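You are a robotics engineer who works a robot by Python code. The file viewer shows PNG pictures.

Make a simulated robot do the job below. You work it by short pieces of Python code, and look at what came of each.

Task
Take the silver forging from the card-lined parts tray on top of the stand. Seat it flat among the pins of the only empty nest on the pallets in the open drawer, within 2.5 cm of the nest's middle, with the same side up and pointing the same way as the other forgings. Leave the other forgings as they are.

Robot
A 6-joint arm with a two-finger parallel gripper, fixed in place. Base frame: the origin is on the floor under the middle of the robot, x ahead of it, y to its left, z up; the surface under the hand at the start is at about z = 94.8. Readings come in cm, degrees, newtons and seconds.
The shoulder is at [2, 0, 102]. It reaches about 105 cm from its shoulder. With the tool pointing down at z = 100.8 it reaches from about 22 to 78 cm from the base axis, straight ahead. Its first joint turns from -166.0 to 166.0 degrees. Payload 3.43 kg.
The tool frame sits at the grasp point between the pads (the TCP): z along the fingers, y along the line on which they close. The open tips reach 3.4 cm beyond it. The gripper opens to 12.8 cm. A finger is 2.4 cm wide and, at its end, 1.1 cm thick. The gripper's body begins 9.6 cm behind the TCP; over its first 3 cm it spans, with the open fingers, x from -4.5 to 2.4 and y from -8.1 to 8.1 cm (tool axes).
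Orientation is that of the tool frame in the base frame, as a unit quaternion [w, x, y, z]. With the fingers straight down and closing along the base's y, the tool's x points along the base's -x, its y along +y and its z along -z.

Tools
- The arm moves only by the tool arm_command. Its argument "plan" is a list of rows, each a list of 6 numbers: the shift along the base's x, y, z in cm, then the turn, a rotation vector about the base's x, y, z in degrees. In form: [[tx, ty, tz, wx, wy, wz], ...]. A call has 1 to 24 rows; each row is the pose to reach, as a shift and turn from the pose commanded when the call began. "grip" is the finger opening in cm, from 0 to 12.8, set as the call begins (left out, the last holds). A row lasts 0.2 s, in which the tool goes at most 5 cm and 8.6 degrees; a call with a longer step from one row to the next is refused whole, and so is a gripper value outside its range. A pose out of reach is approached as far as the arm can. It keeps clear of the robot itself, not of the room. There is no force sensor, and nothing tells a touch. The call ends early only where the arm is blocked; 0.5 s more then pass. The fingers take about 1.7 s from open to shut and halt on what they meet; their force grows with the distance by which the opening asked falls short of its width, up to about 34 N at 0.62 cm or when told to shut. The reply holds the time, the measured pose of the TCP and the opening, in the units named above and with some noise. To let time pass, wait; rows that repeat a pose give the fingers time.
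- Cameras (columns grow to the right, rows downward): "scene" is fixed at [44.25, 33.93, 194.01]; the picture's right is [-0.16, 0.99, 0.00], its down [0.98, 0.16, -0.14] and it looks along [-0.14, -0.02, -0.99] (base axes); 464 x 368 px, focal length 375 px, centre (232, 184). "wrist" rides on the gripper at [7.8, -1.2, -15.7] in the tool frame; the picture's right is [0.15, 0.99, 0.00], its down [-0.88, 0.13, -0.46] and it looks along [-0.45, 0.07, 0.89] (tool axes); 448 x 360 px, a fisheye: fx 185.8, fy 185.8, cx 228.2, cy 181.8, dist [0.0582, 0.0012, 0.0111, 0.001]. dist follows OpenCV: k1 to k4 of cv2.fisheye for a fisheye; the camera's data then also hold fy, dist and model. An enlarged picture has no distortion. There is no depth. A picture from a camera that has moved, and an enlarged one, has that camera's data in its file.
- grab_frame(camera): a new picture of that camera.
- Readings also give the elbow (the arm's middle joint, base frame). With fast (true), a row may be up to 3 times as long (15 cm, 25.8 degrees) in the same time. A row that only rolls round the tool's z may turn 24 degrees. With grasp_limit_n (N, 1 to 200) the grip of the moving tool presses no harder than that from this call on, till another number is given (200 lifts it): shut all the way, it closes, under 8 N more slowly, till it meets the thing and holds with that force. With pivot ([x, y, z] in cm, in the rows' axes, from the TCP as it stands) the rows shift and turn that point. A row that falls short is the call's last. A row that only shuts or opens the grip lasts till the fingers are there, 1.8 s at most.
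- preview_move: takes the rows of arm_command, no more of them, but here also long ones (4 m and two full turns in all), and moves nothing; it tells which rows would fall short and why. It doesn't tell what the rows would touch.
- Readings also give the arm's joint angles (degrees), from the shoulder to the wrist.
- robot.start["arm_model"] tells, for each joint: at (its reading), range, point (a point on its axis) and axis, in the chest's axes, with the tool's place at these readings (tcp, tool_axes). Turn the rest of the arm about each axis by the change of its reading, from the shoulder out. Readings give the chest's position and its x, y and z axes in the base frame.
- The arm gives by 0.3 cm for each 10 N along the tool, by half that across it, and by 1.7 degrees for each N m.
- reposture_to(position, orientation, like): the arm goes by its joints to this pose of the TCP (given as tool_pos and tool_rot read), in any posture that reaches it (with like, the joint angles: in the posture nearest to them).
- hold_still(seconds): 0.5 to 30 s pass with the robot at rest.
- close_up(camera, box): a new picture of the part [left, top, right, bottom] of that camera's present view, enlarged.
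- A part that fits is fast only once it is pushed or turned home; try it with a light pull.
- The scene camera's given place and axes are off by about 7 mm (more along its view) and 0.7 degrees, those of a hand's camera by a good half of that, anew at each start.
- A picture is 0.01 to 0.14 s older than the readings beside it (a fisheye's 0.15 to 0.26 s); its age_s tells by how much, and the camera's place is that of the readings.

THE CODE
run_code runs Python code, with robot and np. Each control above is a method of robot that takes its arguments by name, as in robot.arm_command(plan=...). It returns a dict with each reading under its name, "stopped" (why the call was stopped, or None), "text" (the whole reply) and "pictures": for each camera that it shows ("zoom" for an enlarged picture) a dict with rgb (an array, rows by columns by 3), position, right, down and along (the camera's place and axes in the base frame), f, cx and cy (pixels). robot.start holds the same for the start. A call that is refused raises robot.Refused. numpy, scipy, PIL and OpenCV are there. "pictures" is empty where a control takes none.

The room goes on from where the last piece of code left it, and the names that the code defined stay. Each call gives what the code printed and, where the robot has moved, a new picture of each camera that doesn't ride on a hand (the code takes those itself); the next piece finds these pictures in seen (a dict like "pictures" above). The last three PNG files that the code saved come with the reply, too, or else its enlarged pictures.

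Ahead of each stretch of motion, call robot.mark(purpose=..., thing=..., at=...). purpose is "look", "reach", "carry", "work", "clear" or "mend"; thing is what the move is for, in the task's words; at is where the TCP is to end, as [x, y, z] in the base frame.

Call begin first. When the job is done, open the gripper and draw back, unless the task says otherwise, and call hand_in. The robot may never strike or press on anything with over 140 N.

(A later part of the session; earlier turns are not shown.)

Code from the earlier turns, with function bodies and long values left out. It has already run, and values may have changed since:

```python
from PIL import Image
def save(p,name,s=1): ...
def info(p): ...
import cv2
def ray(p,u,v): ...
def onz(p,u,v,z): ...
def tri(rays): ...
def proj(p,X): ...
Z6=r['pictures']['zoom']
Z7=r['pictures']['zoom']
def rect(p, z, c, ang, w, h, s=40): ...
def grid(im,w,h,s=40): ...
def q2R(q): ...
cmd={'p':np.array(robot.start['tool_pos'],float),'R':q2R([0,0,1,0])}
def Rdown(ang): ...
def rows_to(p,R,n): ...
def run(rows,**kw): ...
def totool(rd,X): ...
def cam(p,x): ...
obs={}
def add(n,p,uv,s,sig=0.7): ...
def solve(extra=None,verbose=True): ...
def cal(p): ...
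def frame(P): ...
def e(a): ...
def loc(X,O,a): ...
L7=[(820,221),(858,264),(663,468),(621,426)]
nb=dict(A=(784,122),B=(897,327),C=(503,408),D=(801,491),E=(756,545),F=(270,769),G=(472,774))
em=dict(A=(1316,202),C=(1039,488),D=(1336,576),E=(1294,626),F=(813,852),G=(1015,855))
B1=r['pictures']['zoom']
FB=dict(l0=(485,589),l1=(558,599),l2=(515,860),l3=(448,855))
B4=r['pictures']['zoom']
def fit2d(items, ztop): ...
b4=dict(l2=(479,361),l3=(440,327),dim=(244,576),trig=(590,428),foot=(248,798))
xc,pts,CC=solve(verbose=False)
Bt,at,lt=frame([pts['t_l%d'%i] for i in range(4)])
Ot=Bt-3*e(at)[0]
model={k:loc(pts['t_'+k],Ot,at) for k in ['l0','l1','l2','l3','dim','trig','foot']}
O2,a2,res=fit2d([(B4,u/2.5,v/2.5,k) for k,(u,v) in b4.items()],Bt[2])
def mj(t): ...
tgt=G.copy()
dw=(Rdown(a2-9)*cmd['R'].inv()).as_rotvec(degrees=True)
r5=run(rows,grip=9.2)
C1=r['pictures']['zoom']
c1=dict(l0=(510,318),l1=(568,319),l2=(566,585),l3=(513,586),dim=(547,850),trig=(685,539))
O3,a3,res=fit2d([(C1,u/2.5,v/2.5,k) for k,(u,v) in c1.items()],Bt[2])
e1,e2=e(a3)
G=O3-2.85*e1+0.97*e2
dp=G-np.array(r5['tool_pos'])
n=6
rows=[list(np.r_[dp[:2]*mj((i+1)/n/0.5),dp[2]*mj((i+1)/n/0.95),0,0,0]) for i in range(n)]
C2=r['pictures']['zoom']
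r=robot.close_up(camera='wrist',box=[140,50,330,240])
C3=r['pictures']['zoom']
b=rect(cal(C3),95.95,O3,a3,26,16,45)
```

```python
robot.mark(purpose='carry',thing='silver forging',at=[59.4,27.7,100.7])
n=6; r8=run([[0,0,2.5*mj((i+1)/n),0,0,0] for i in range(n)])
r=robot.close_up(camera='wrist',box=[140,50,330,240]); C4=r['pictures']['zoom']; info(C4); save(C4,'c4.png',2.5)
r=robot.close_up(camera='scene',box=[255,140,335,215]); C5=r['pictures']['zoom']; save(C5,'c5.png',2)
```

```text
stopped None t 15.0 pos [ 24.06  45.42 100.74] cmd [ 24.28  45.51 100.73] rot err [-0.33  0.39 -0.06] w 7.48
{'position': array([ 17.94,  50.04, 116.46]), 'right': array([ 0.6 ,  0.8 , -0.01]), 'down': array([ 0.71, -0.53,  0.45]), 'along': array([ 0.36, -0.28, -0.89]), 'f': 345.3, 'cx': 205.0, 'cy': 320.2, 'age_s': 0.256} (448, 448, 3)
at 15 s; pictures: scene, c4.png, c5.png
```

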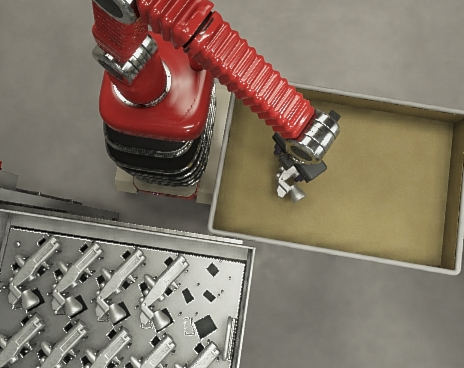

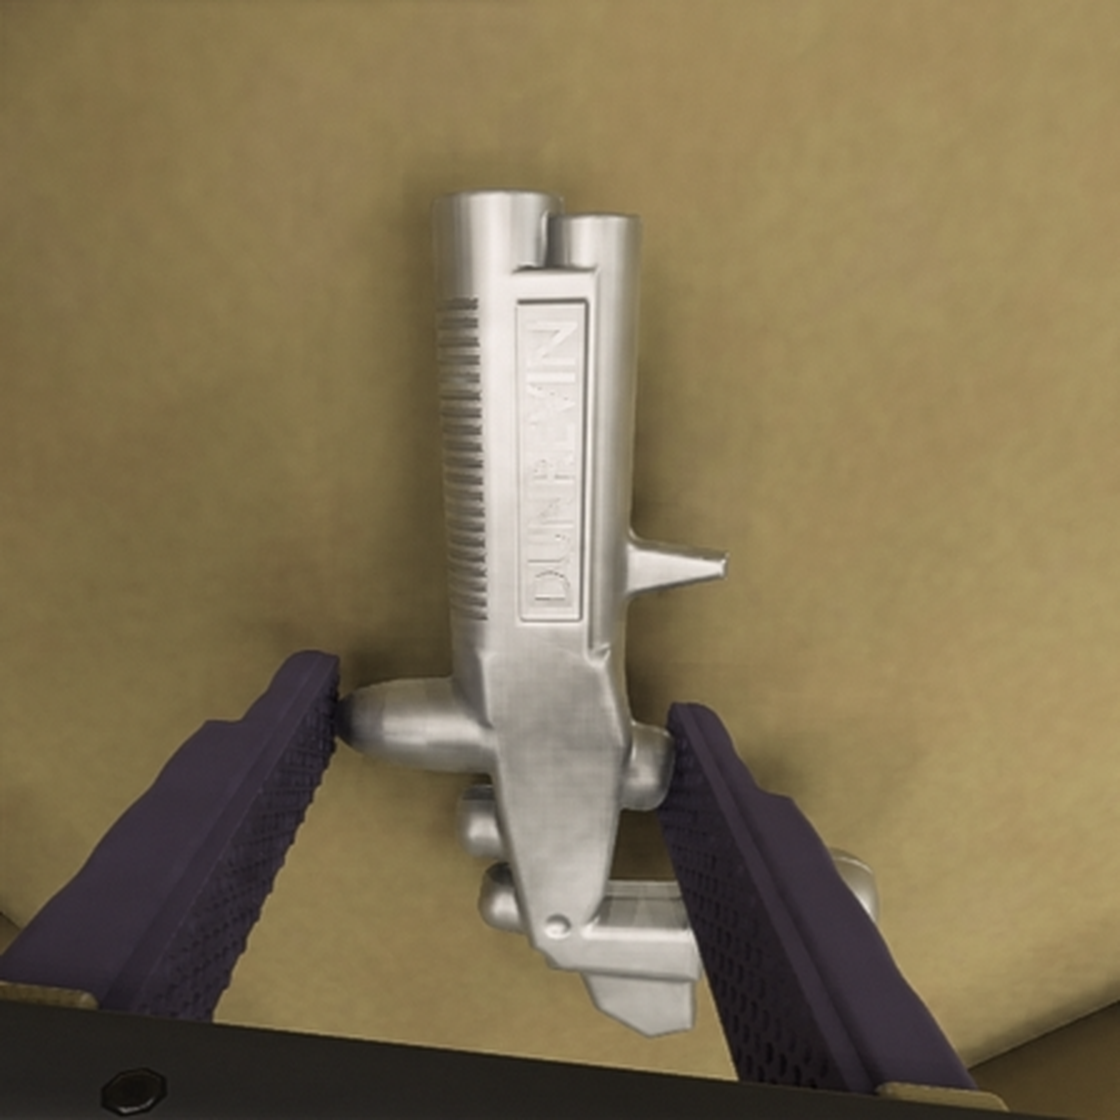

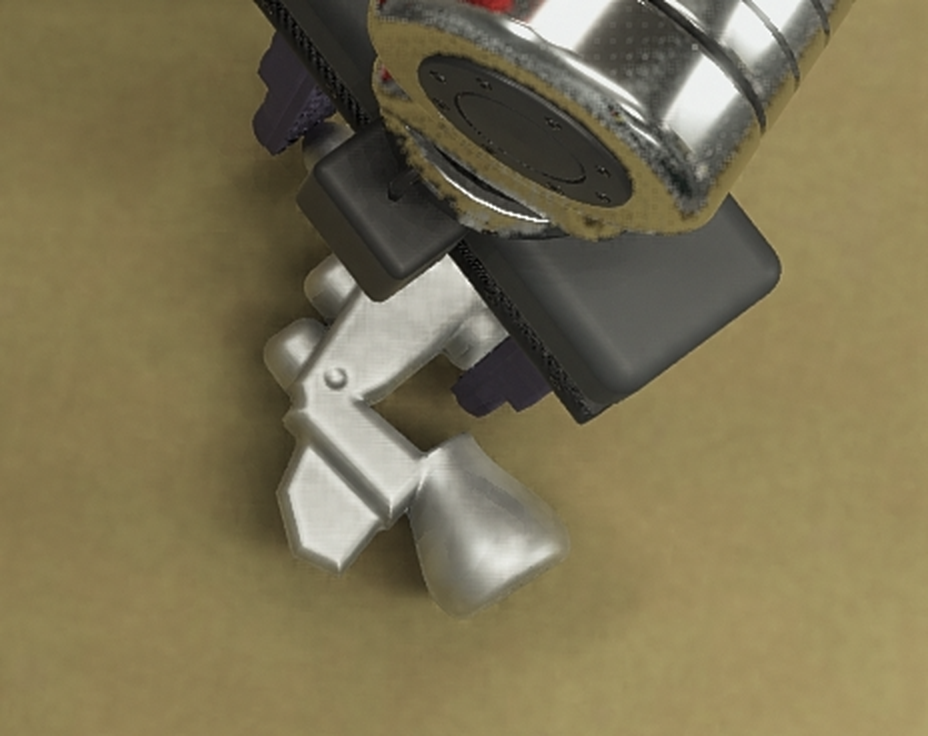

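```python
Bn,an,ln=frame([onz(cal(Z7),u/3,v/3,99.45) for u,v in L7])
On,an,res=fit2d([(Z7,u/3,v/3,k) for k,(u,v) in dict(l0=L7[0],l1=L7[1],l2=L7[2],l3=L7[3],dim=(384,729),trig=(801,531),foot=(392,982)).items()],99.45); print(On,an,res)
Oe=On+np.array([-0.04,10.72,0]); e1,e2=e(an); T=Oe-2.85*e1+0.97*e2; T[2]=100.6; print(T)
tgt=T.copy(); tgt[2]=105.5
dp=tgt-cmd['p']; dw=(Rdown(an-9)*cmd['R'].inv()).as_rotvec(degrees=True); n=22; up=108-cmd['p'][2]
rows=[]
for i in range(n):
    t=(i+1)/n; a=mj((t-0.05)/0.9)
    rows.append([float(v) for v in np.r_[dp[:2]*a,up*mj(t/0.38)+(dp[2]-up)*mj((t-0.62)/0.36),dw*a]])
print(np.abs(np.diff(np.array(rows),axis=0)).max(0)); print(robot.preview_move(plan=rows)['text'])
robot.mark(purpose='carry',thing='silver forging',at=[float(v) for v in T])
r9=run(rows)
r=robot.close_up(camera='wrist',box=[120,40,340,260]); D1=r['pictures']['zoom']; info(D1); save(D1,'d1.png',2.5)
r=robot.grab_frame(camera='wrist'); W4=r['pictures']['wrist']; save(W4,'w4.png',2)
```

```text
[57.68 19.4  99.45] 144.4711857758451 [0.09 0.01 0.04 0.03 0.09 0.07 0.03]
[ 59.4   27.67 100.6 ]
[3.3  1.68 1.6  0.   0.   0.07]
every row is in reach
stopped None t 19.5 pos [ 59.23  27.61 105.58] cmd [ 59.4   27.67 105.5 ] rot err [ 0.06 -0.15 -0.14] w 7.48
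{'position': array([ 52.98,  32.29, 121.28]), 'right': array([0.59, 0.81, 0.  ]), 'down': array([ 0.72, -0.53,  0.45]), 'along': array([ 0.37, -0.27, -0.89]), 'f': 281.5, 'cx': 219.2, 'cy': 299.1, 'age_s': 0.254} (448, 448, 3)
at 19 s; pictures: scene, d1.png, w4.png
```

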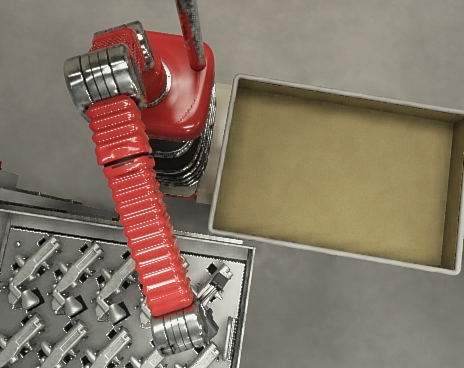

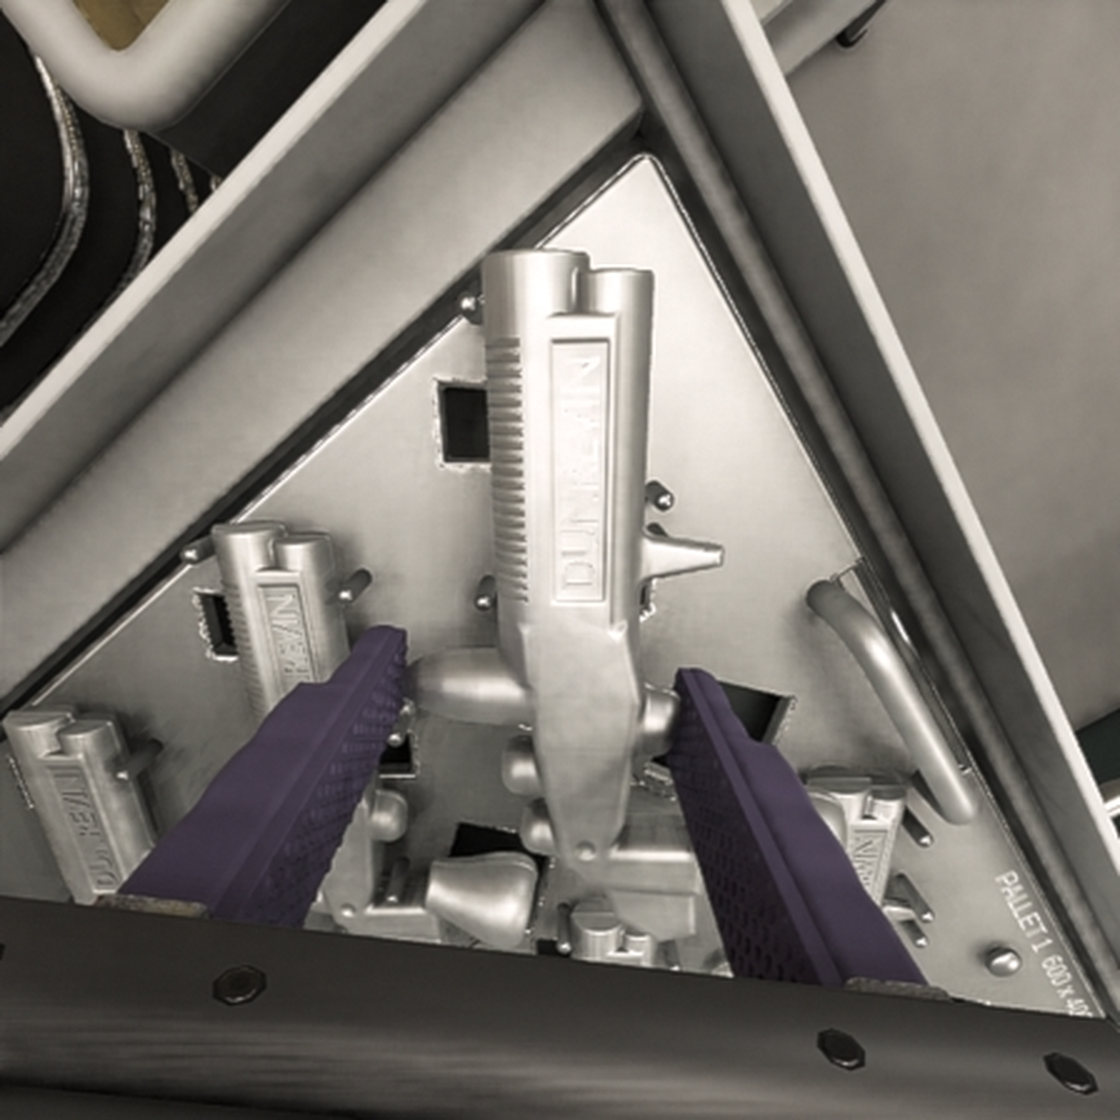

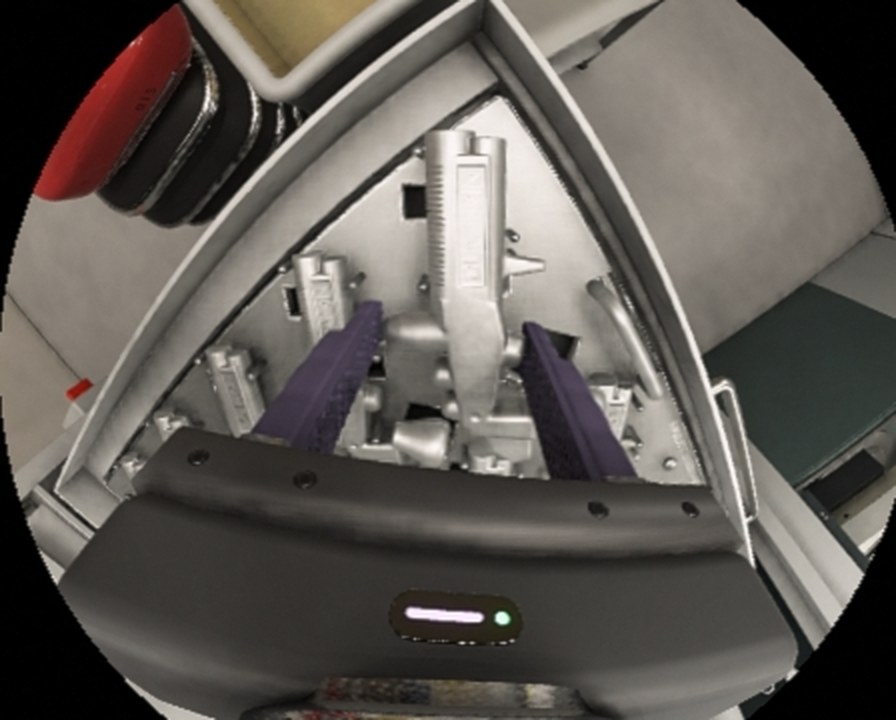

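```python
r=robot.close_up(camera='wrist',box=[190,60,290,160]); D2=r['pictures']['zoom']; save(D2,'d2.png',2.5)
r=robot.close_up(camera='wrist',box=[130,115,240,235]); D3=r['pictures']['zoom']; save(D3,'d3.png',2.5)
r=robot.close_up(camera='wrist',box=[225,130,335,240]); D4=r['pictures']['zoom']; save(D4,'d4.png',2.5)
```

```text
at 19 s; pictures: d2.png, d3.png, d4.png
```

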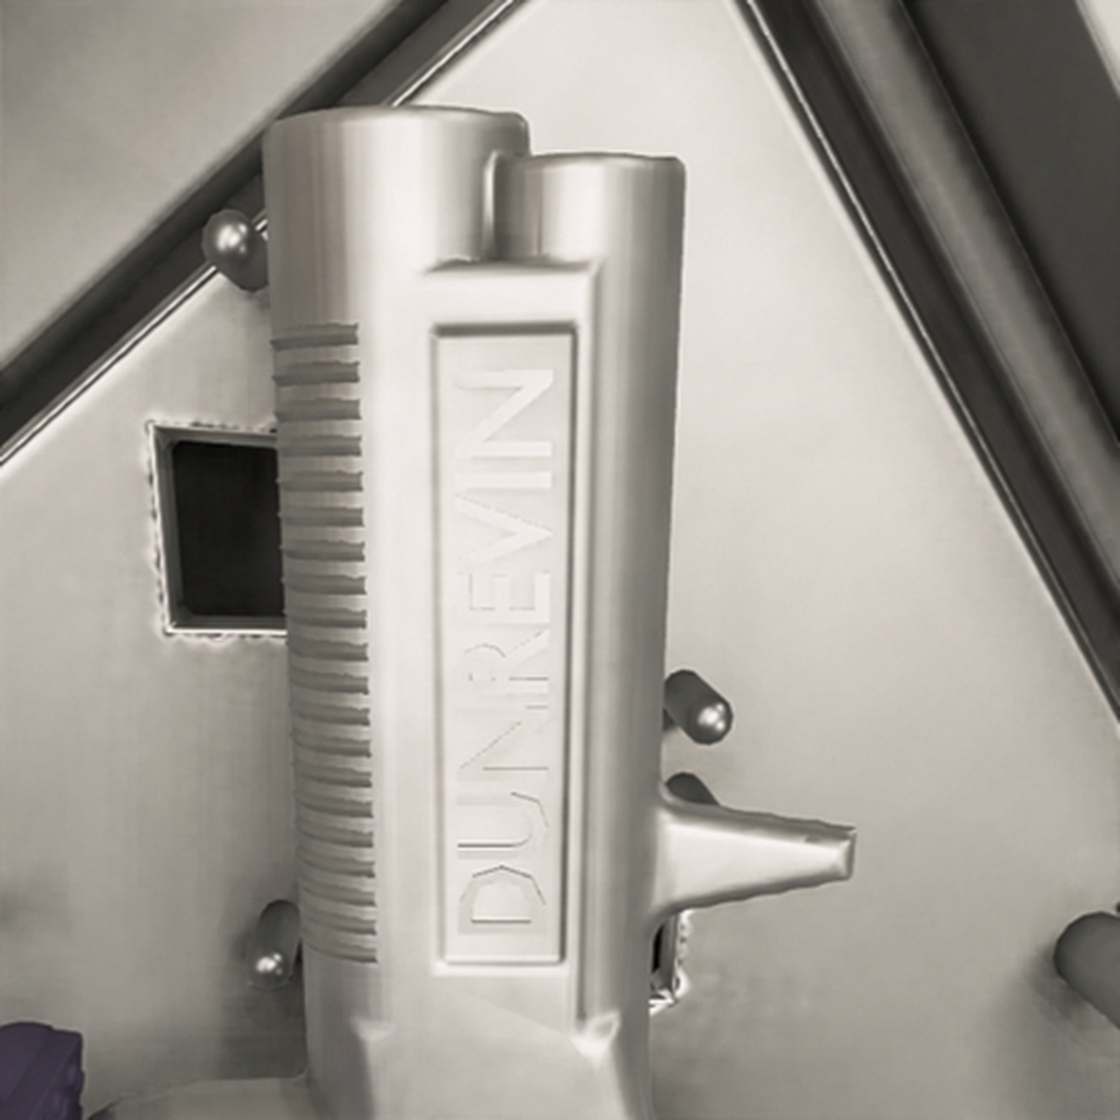

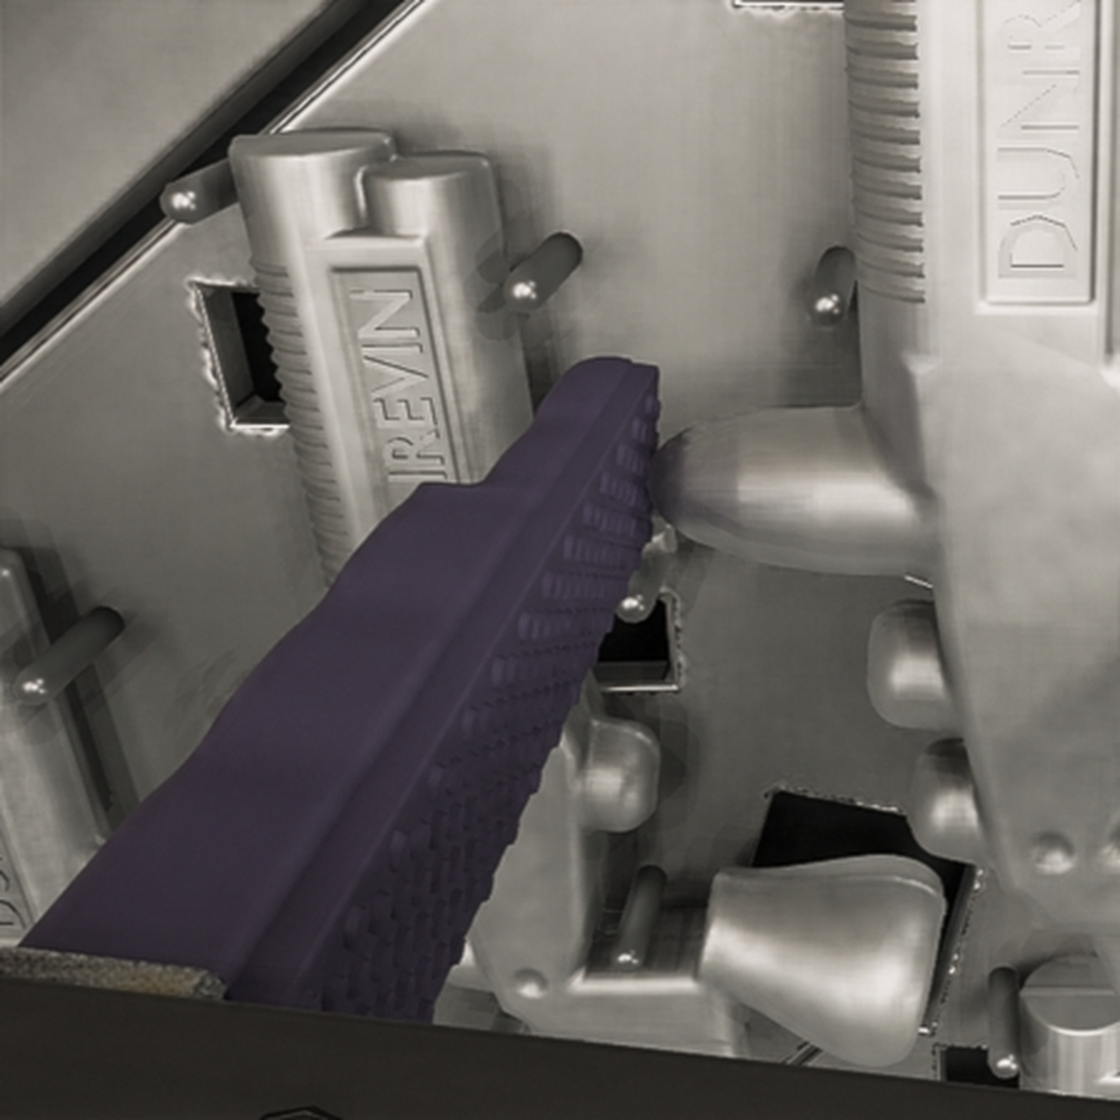

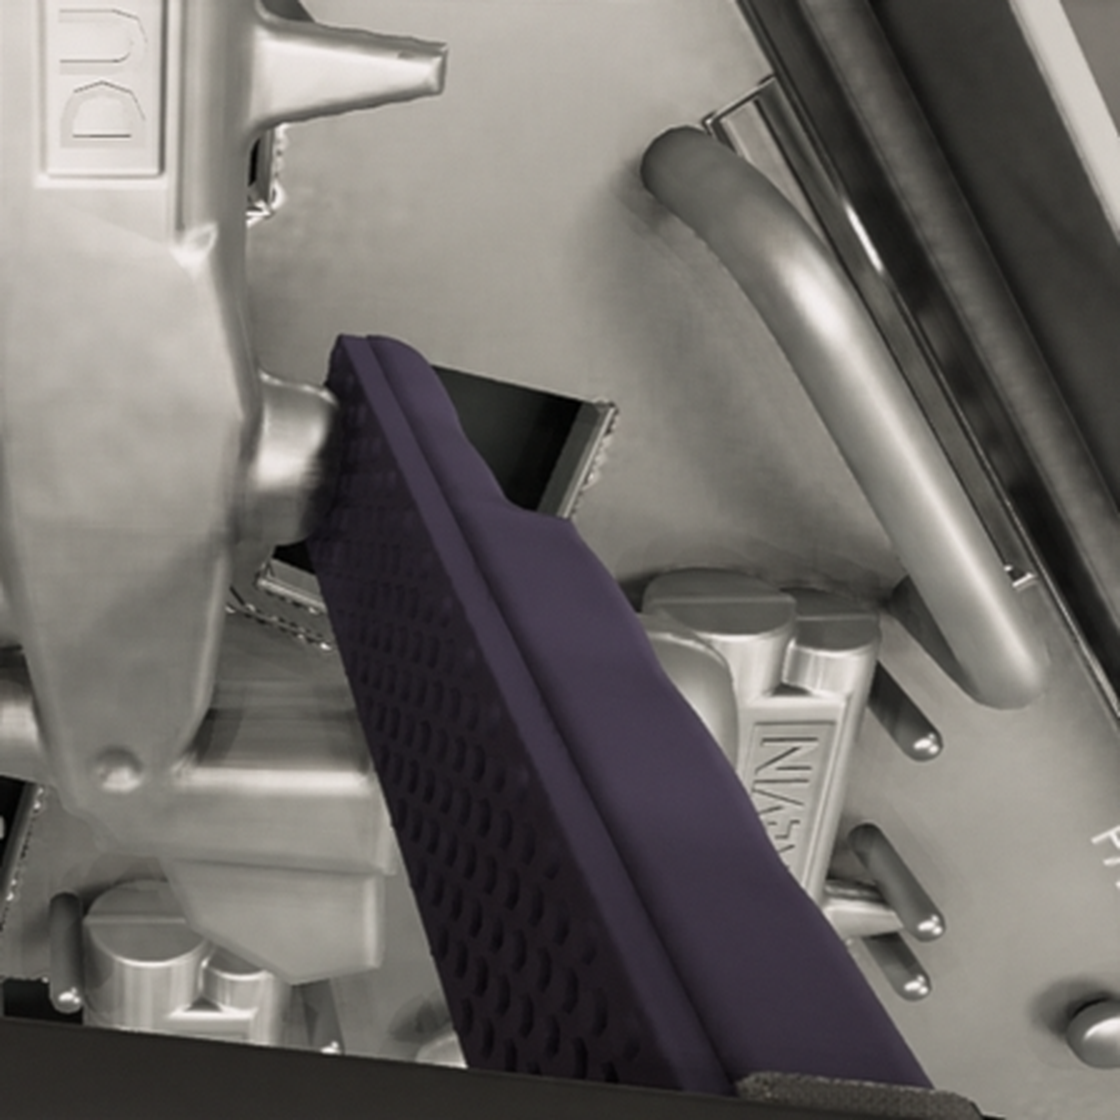

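```python
for k,uv in dict(pA=(231,240),pD=(708,719),pC=(270,962),h1t=(149,425),h1l=(165,634),h3b=(679,1000)).items(): add('p_'+k,D2,uv,2.5,1.2)
for k,a,b in [('q_A',(183,201),(785,122)),('q_B',(523,289),(897,327)),('q_E',(632,603),(756,545)),('q_G',(627,956),(472,774)),('q_l0',(329,265),(820,221)),('q_l1',(421,267),(858,264)),('q_dim',(531,984),(384,729)),
              ('p_hq1t',(189,282),(693,131)),('p_hq1l',(229,431),(611,213)),('p_hq3b',(680,690),(675,634)),('p_hq4t',(772,788),(652,766))]:
    add(k,D3,a,2.5,1.2); add(k,Z7,b,3,.8)
add('p_h4r',D4,(617,402),2.5,1.2); add('p_h4r',Z6,(524,610),2,1)
xc,pts,CC=solve(verbose=False); print(xc[:15]); print(xc[15:33].reshape(-1,6))
for k in pts:
    if k[0] in 'pq' or k=='t_dim': print(k,pts[k],[np.round(proj(cal(p),pts[k])-[u,v],1) for p,u,v,s in obs[k]])
```

```text
[ 0.37 -0.06  0.36 -0.12 -0.08  0.2  -0.56  0.15  1.67 -0.31  0.46  0.79
 -0.02  0.1  -0.05]
[[-0.04  0.    0.   -0.01 -0.09 -0.  ]
 [ 0.01 -0.04 -0.    0.07  0.01 -0.02]
 [ 0.01  0.02  0.   -0.07  0.04  0.06]]
t_dim [24.43 45.33 97.1 ] [array([0.2, 0. ]), array([-0.2,  0.2]), array([0.3, 0.1])]
p_h1t [51.19 30.01 97.46] [array([-0.8, -0.3]), array([-0.4, -0.7]), array([ 0.7, -0.1])]
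p_h1r [53.08 32.22 97.46] [array([-0.3, -0.8]), array([0.2, 0.5])]
p_h1b [54.81 30.94 97.46] [array([0.3, 0.1]), array([-0.2, -0.1])]
p_h1l [53.08 28.62 97.45] [array([0.2, 1. ]), array([-1.5, -0.1]), array([ 0.1, -0.5])]
p_h2t [58.19 24.86 97.46] [array([0.4, 0.1]), array([-0.3, -0.1])]
p_h2l [59.26 23.71 97.45] [array([-0.1,  0.3]), array([ 0. , -0.1])]
p_h2b [62.11 25.46 97.46] [array([ 0.2, -0.3]), array([-0.1,  0.1])]
p_h2r [60.52 27.11 97.46] [array([0.3, 0.2]), array([-0.2, -0.2])]
p_h3t [57.82 29.78 97.45] [array([0.2, 0.4]), array([-0.1, -0.2])]
p_h3l [59.31 28.83 97.46] [array([0.4, 0.1]), array([-0.3, -0.1])]
p_h3b [61.   31.27 97.46] [array([0.3, 0.6]), array([0.3, 1.6]), array([-0.9, -0.4])]
p_pA [50.59 32.05 99.8 ] [array([0.3, 0.1]), array([-0.3,  0.1]), array([-0.1, -0.1])]
p_pB [54.15 34.92 99.85] [array([-0.1, -0. ]), array([0.1, 0. ])]
p_pC [56.8  27.55 99.77] [array([1.1, 0.2]), array([0. , 0.3]), array([-0.5,  0.1])]
p_pD [57.62 33.53 99.72] [array([-0.7, -0.3]), array([-0.4,  0.3]), array([ 0.3, -0.3])]
p_pE [58.67 32.87 99.74] [array([0.1, 0. ]), array([-0.1, -0. ])]
q_A [50.58 21.45 99.77] [array([0. , 0.2]), array([ 0.1, -0.1])]
q_B [54.16 24.29 99.77] [array([0.1, 0.1]), array([ 0. , -0.1])]
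q_E [58.66 22.25 99.79] [array([0.3, 0.2]), array([-0. , -0.2])]
q_G [63.75 17.5  99.63] [array([0.6, 0.3]), array([-0.1, -0.3])]
q_l0 [52.35 22.47 99.97] [array([0.1, 0.2]), array([ 0.1, -0.2])]
q_l1 [53.1  23.31 99.61] [array([-0., -0.]), array([-0.,  0.])]
q_dim [63.21 15.66 99.56] [array([-0.2, -0.1]), array([0. , 0.1])]
p_hq1t [51.17 19.35 97.46] [array([0.2, 0.8]), array([ 0.3, -0.5])]
p_hq1l [53.1  17.99 97.45] [array([-0.8, -0.4]), array([0.1, 0.8])]
p_hq3b [60.99 20.66 97.46] [array([ 0.1, -0.3]), array([-0.2,  0.1])]
p_hq4t [63.54 20.64 97.46] [array([0.5, 0.3]), array([-0.1, -0.3])]
p_h4r [66.64 33.85 97.46] [array([-0.6,  0.3]), array([1. , 0.1])]
at 19 s; pictures: none, as the robot has not moved
```

```python
def held(items,cz):
    return fit2d(items,cz-16.84)
it=[(D2,u/2.5,v/2.5,k) for k,(u,v) in dict(l0=(432,324),l1=(579,323),l2=(566,966),l3=(438,966),trig=(851,853)).items()]+[(D3,1052/2.5,853/2.5,'dim'),(D4,118/2.5,769/2.5,'dim'),(D4,380/2.5,963/2.5,'foot')]
Oh,ah,res=held(it,D2['position'][2]); print(Oh,ah,res)
for p,u,v,k in it: print(k,loc(onz(cal(p),u,v,Oh[2]+model[k][2]),Oh,ah)-model[k])
# nest pins from the scene
zt=99.77
pin={k:onz(cal(Z7),u/3,v/3,zt) for k,(u,v) in em.items()}; pin['B']=onz(cal(Z6),619/2,219/2,zt)
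for k in 'ACD': print(k,pin[k]-pts['p_p'+k])
pinn={k:onz(cal(Z7),u/3,v/3,zt) for k,(u,v) in nb.items()}
pitch=np.mean([pin[k]-pinn[k] for k in pin],0); print('pitch',pitch)
On,an,res=fit2d([(Z7,u/3,v/3,k) for k,(u,v) in dict(l0=L7[0],l1=L7[1],l2=L7[2],l3=L7[3],dim=(384,729),trig=(801,531),foot=(392,982)).items()],99.75); print(On,an,res)
Oe=On+pitch; print('target',Oe,an,'corr',Oe-Oh,an-ah)
def overlay(p,O,a,pins,s=60):
    im=rect(cal(p),O[2]-1.15,O-1.5*e(a)[0],a,22,14,s)
    for k,X in pins.items():
        l=loc(X,O,a); c=(int((l[0]+1.5+11)*s*16),int((7-l[1])*s*16)); cv2.circle(im,c,int(.28*s*16),(255,0,0),1,cv2.LINE_AA,4)
    return im
sh={k:Oh+loc(X,Oe,an)[0]*e(ah)[0]+loc(X,Oe,an)[1]*e(ah)[1] for k,X in pin.items()}
for k in pin: print(k,loc(pin[k],Oe,an)[:2],loc(pin[k],Oh,ah)[:2])
Image.fromarray(np.vstack([overlay(D1,Oh,ah,pin),overlay(D1,Oh,ah,sh)])).save('r.png')
```

```text
[ 57.63  30.28 104.44] 144.23246186721946 [0.03 0.03 0.05 0.03 0.02 0.01 0.02 0.03]
l0 [0.01 0.02 0.  ]
l1 [-0.02 -0.02  0.  ]
l2 [-0.02 -0.04  0.  ]
l3 [0.02 0.02 0.  ]
trig [0.01 0.01 0.  ]
dim [0.   0.01 0.  ]
dim [0.02 0.01 0.  ]
foot [-0.02 -0.02  0.  ]
A [-0.02  0.01 -0.03]
C [-0.   -0.01 -0.  ]
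D [-0.03  0.    0.05]
pitch [-0.02 10.63  0.  ]
[57.36 19.55 99.75] 144.39623449719255 [0.05 0.06 0.05 0.05 0.03 0.09 0.13]
target [57.34 30.18 99.75] 144.39623449719255 corr [-0.29 -0.11 -4.69] 0.16377262997309572
A [6.6  2.41] [6.76 2.69]
C [-1.1   2.46] [-0.93  2.72]
D [ 1.75 -2.88] [ 1.93 -2.62]
E [ 0.5  -2.95] [ 0.68 -2.69]
F [-9.    0.77] [-8.83  1.  ]
G [-6.32 -2.08] [-6.14 -1.84]
B [ 5.34 -2.  ] [ 5.52 -1.73]
at 19 s; pictures: r.png
```

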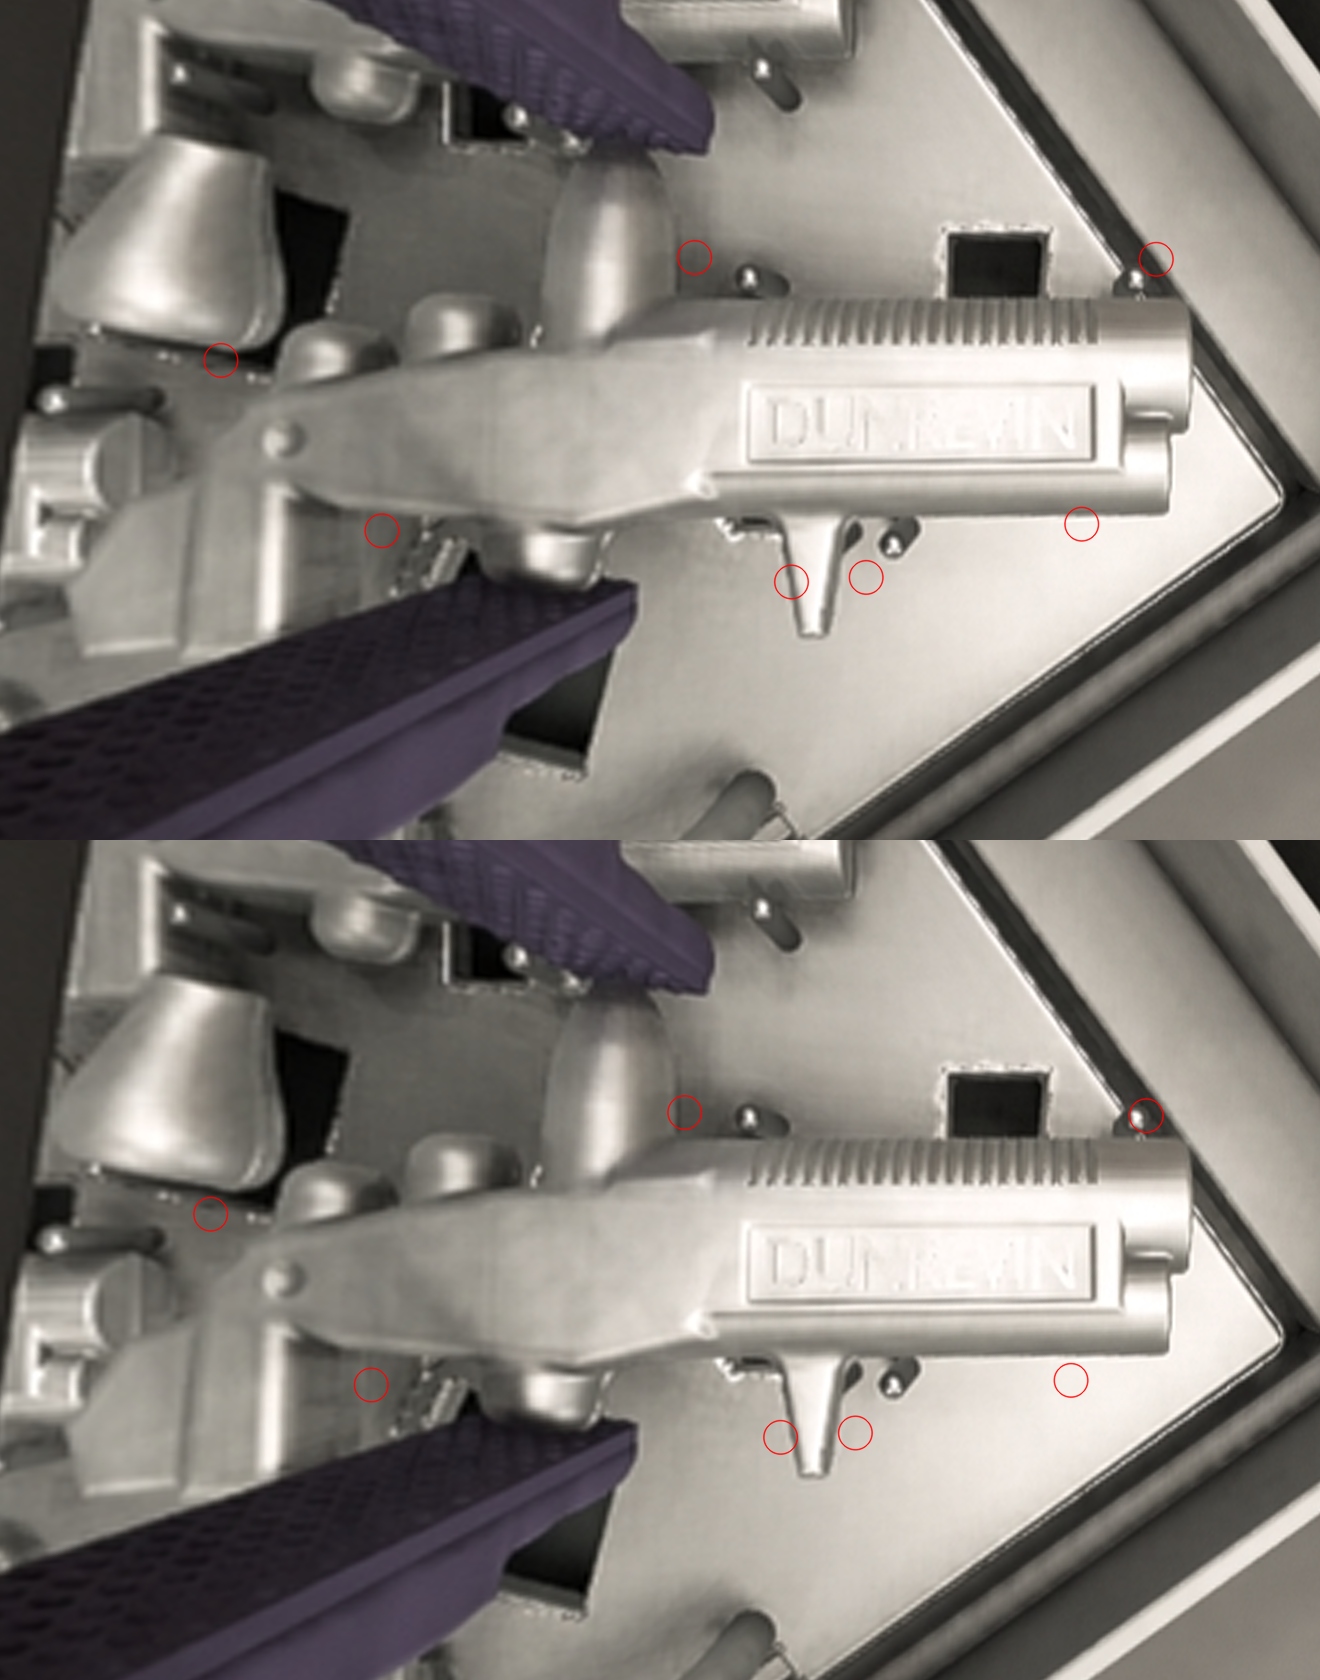

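```python
Rt=q2R(r9['tool_rot']); pt=np.array(r9['tool_pos'])
for u,v in [(657,368),(600,358),(565,373),(535,420),(482,484),(421,484),(330,585)]:
    o,d=ray(cal(D3),u/2.5,v/2.5); o=Rt.inv().apply(o-pt); d=Rt.inv().apply(d); X=o+d*(1.15-o[0])/d[0]
    print(X, loc(pt+Rt.apply(X),Oh,ah))
for k in 'BDE': print(k,loc(pinn[k],Oe,an))
corr=Oe-Oh; n=7
piv=Oh-pt
rows=[list(np.r_[corr[:2]*mj((i+1)/n/0.65),-2.7*mj((i+1)/n/0.9),0,0,(an-ah)*mj((i+1)/n/0.65)]) for i in range(n)]
r10=run(rows)
r=robot.close_up(camera='wrist',box=[190,60,290,160]); E2=r['pictures']['zoom']; save(E2,'e2.png',2.5); info(E2)
r=robot.close_up(camera='wrist',box=[130,115,240,235]); E3=r['pictures']['zoom']; save(E3,'e3.png',2.5)
r=robot.close_up(camera='wrist',box=[225,130,335,240]); E4=r['pictures']['zoom']; save(E4,'e4.png',2.5)
```

```text
[ 1.15 -3.7   3.63] [-1.16  4.71 -2.5 ]
[ 1.15 -4.44  3.71] [-1.04  5.44 -2.59]
[ 1.15 -4.71  2.97] [-1.    5.71 -1.85]
[ 1.15 -4.66  1.28] [-1.    5.65 -0.15]
[ 1.15 -4.71 -0.68] [-0.99  5.71  1.81]
[ 1.15 -5.26 -0.88] [-0.91  6.25  2.  ]
[ 1.15 -5.3  -3.24] [-0.9   6.3   4.37]
B [-0.85  6.64  0.02]
D [-4.37  5.77  0.02]
E [-5.7   5.67  0.02]
stopped None t 20.9 pos [ 59.12  27.55 102.71] cmd [ 59.11  27.57 102.8 ] rot err [ 0.11 -0.04 -0.3 ] w 7.48
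{'position': array([ 52.84,  32.19, 118.42]), 'right': array([ 0.59,  0.81, -0.  ]), 'down': array([ 0.72, -0.53,  0.46]), 'along': array([ 0.37, -0.27, -0.89]), 'f': 686.1, 'cx': 170.8, 'cy': 528.8, 'age_s': 0.237} (448, 448, 3)
at 21 s; pictures: scene, e2.png, e3.png, e4.png
```

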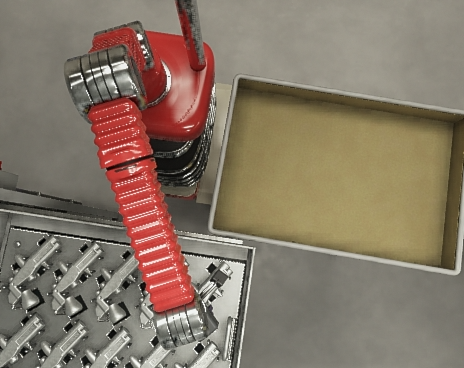

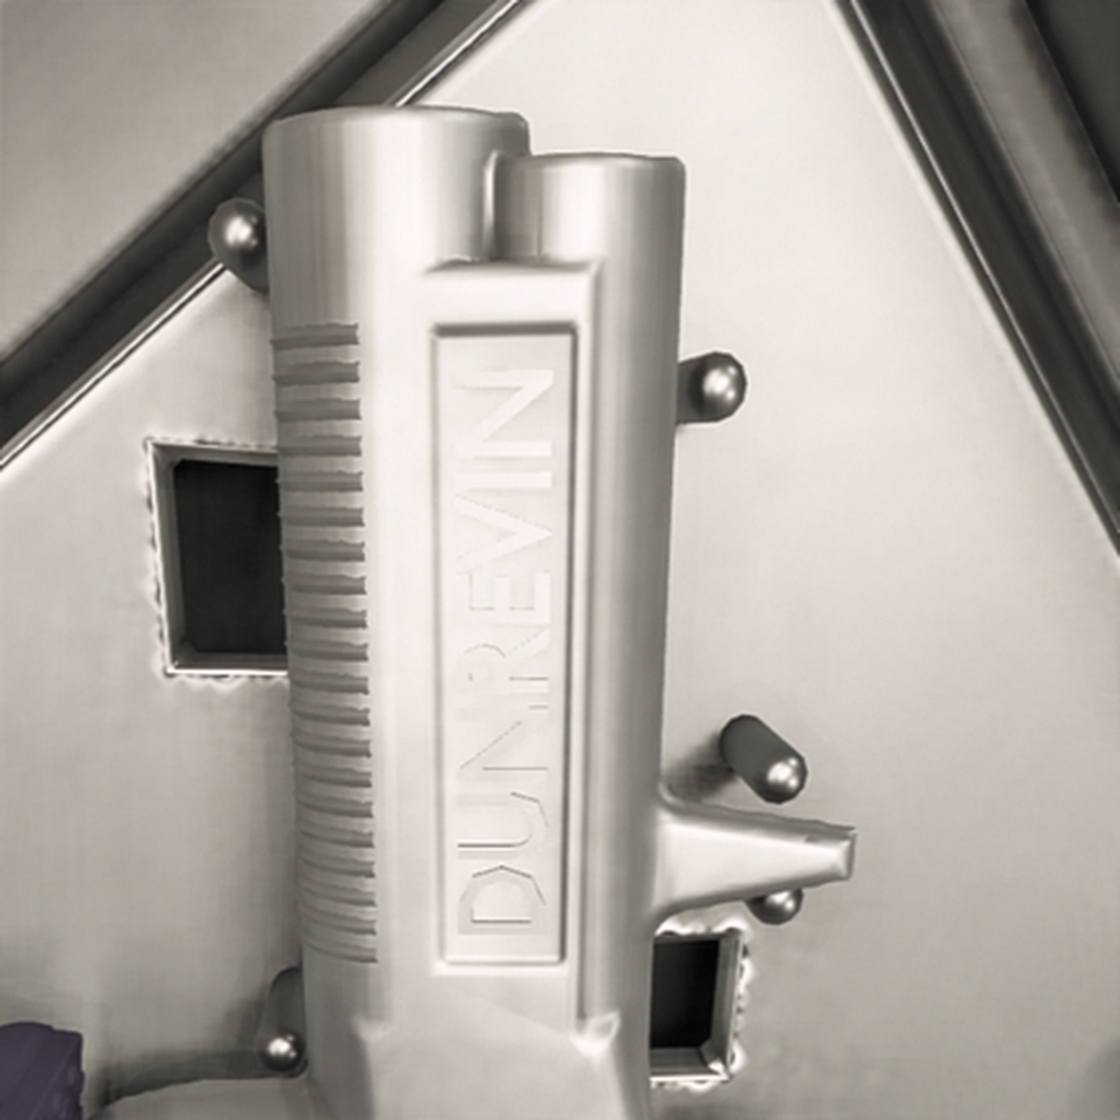

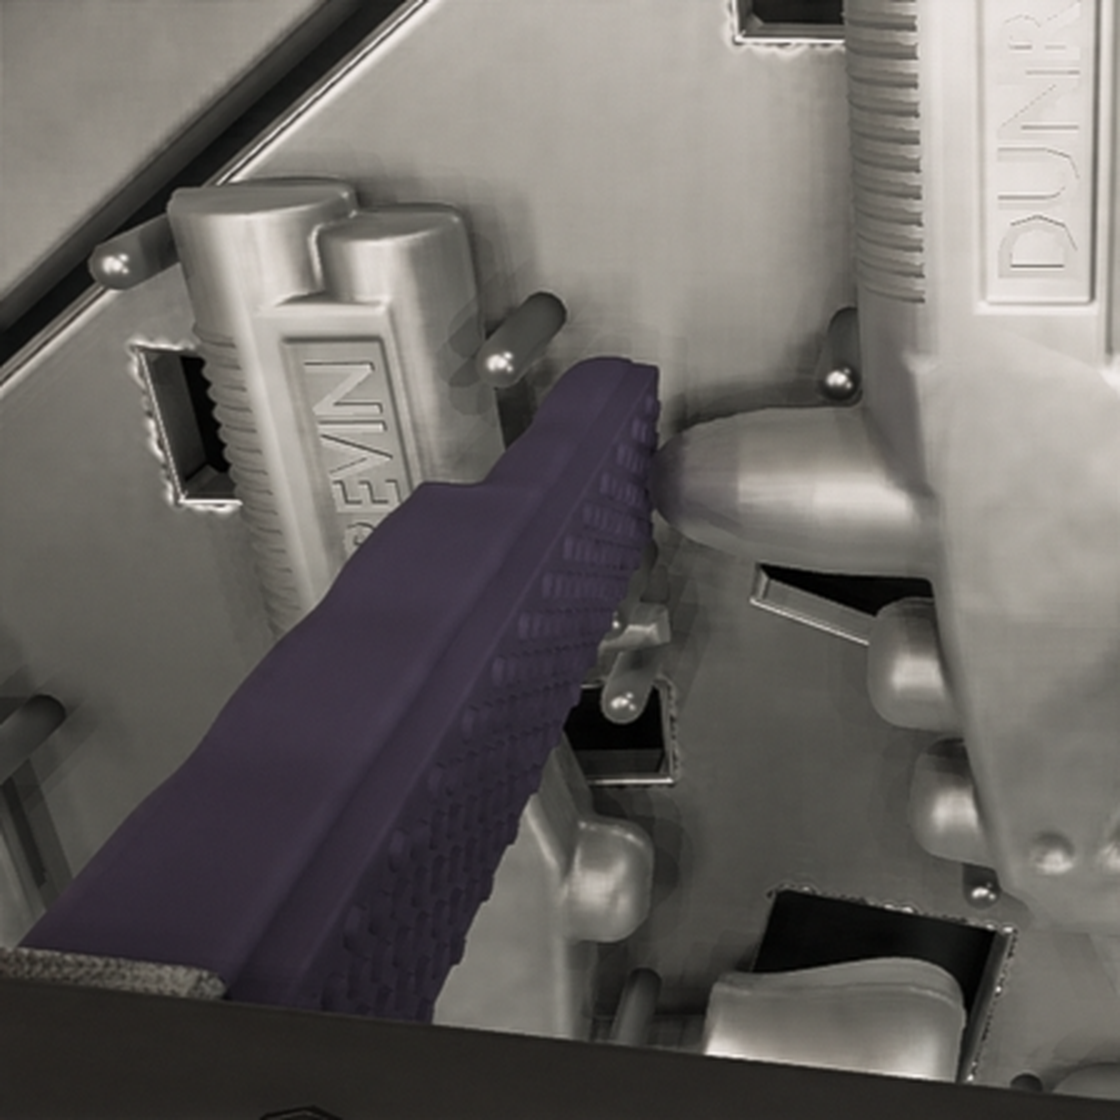

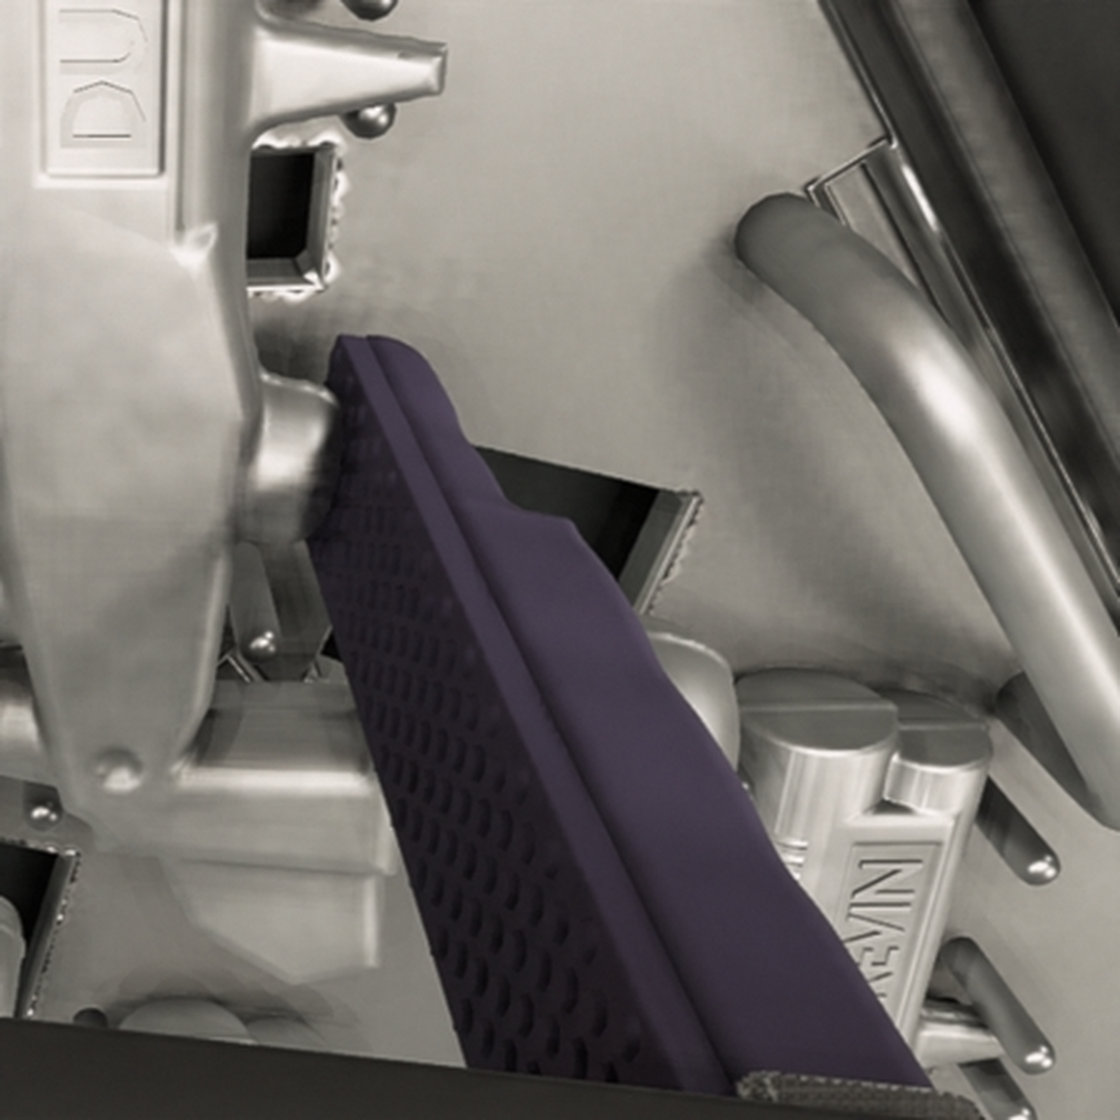

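```python
it2=[(E2 if p is D2 else E3 if p is D3 else E4,u,v,k) for p,u,v,k in it]
Oh2,ah2,res=held(it2,E2['position'][2]); print(Oh2,ah2,res)
pe=dict(A=(E2,241,233),B=(E2,716,385),D=(E2,779,775),E=(E2,775,898),C=(E2,283,1049),F=(E3,982,891),G=(E4,262,643))
for zt_ in (99.77,99.65,99.55):
    pw={k:onz(cal(p),u/2.5,v/2.5,zt_) for k,(p,u,v) in pe.items()}
    print(zt_,{k:np.round(loc(pw[k],Oh2,ah2)[:2]-loc(pin[k],Oe,an)[:2],2).tolist() for k in pe})
pw={k:onz(cal(p),u/2.5,v/2.5,99.75) for k,(p,u,v) in pe.items()}
s=90
ims=[overlay(p,Oh2,ah2,pw,s) for p in (E2,E3,E4)]
im=ims[0].copy()
for o in ims[1:]:
    m=(im.sum(2)==0)|((im[...,0]>0)&(im[...,1]==0)); im[m]=o[m]
Image.fromarray(im).save('r.png')
```

```text
[ 57.49  30.13 101.58] 144.243260422315 [0.03 0.02 0.05 0.03 0.02 0.01 0.01 0.03]
99.77 {'A': [-0.05, -0.09], 'B': [-0.06, -0.05], 'D': [-0.0, -0.05], 'E': [-0.02, -0.04], 'C': [-0.03, -0.13], 'F': [0.11, -0.11], 'G': [0.04, -0.09]}
99.65 {'A': [-0.04, -0.07], 'B': [-0.05, -0.07], 'D': [-0.02, -0.07], 'E': [-0.05, -0.06], 'C': [-0.07, -0.12], 'F': [0.02, -0.11], 'G': [-0.03, -0.11]}
99.55 {'A': [-0.03, -0.07], 'B': [-0.05, -0.08], 'D': [-0.04, -0.09], 'E': [-0.08, -0.08], 'C': [-0.1, -0.11], 'F': [-0.06, -0.11], 'G': [-0.09, -0.13]}
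at 21 s; pictures: r.png
```

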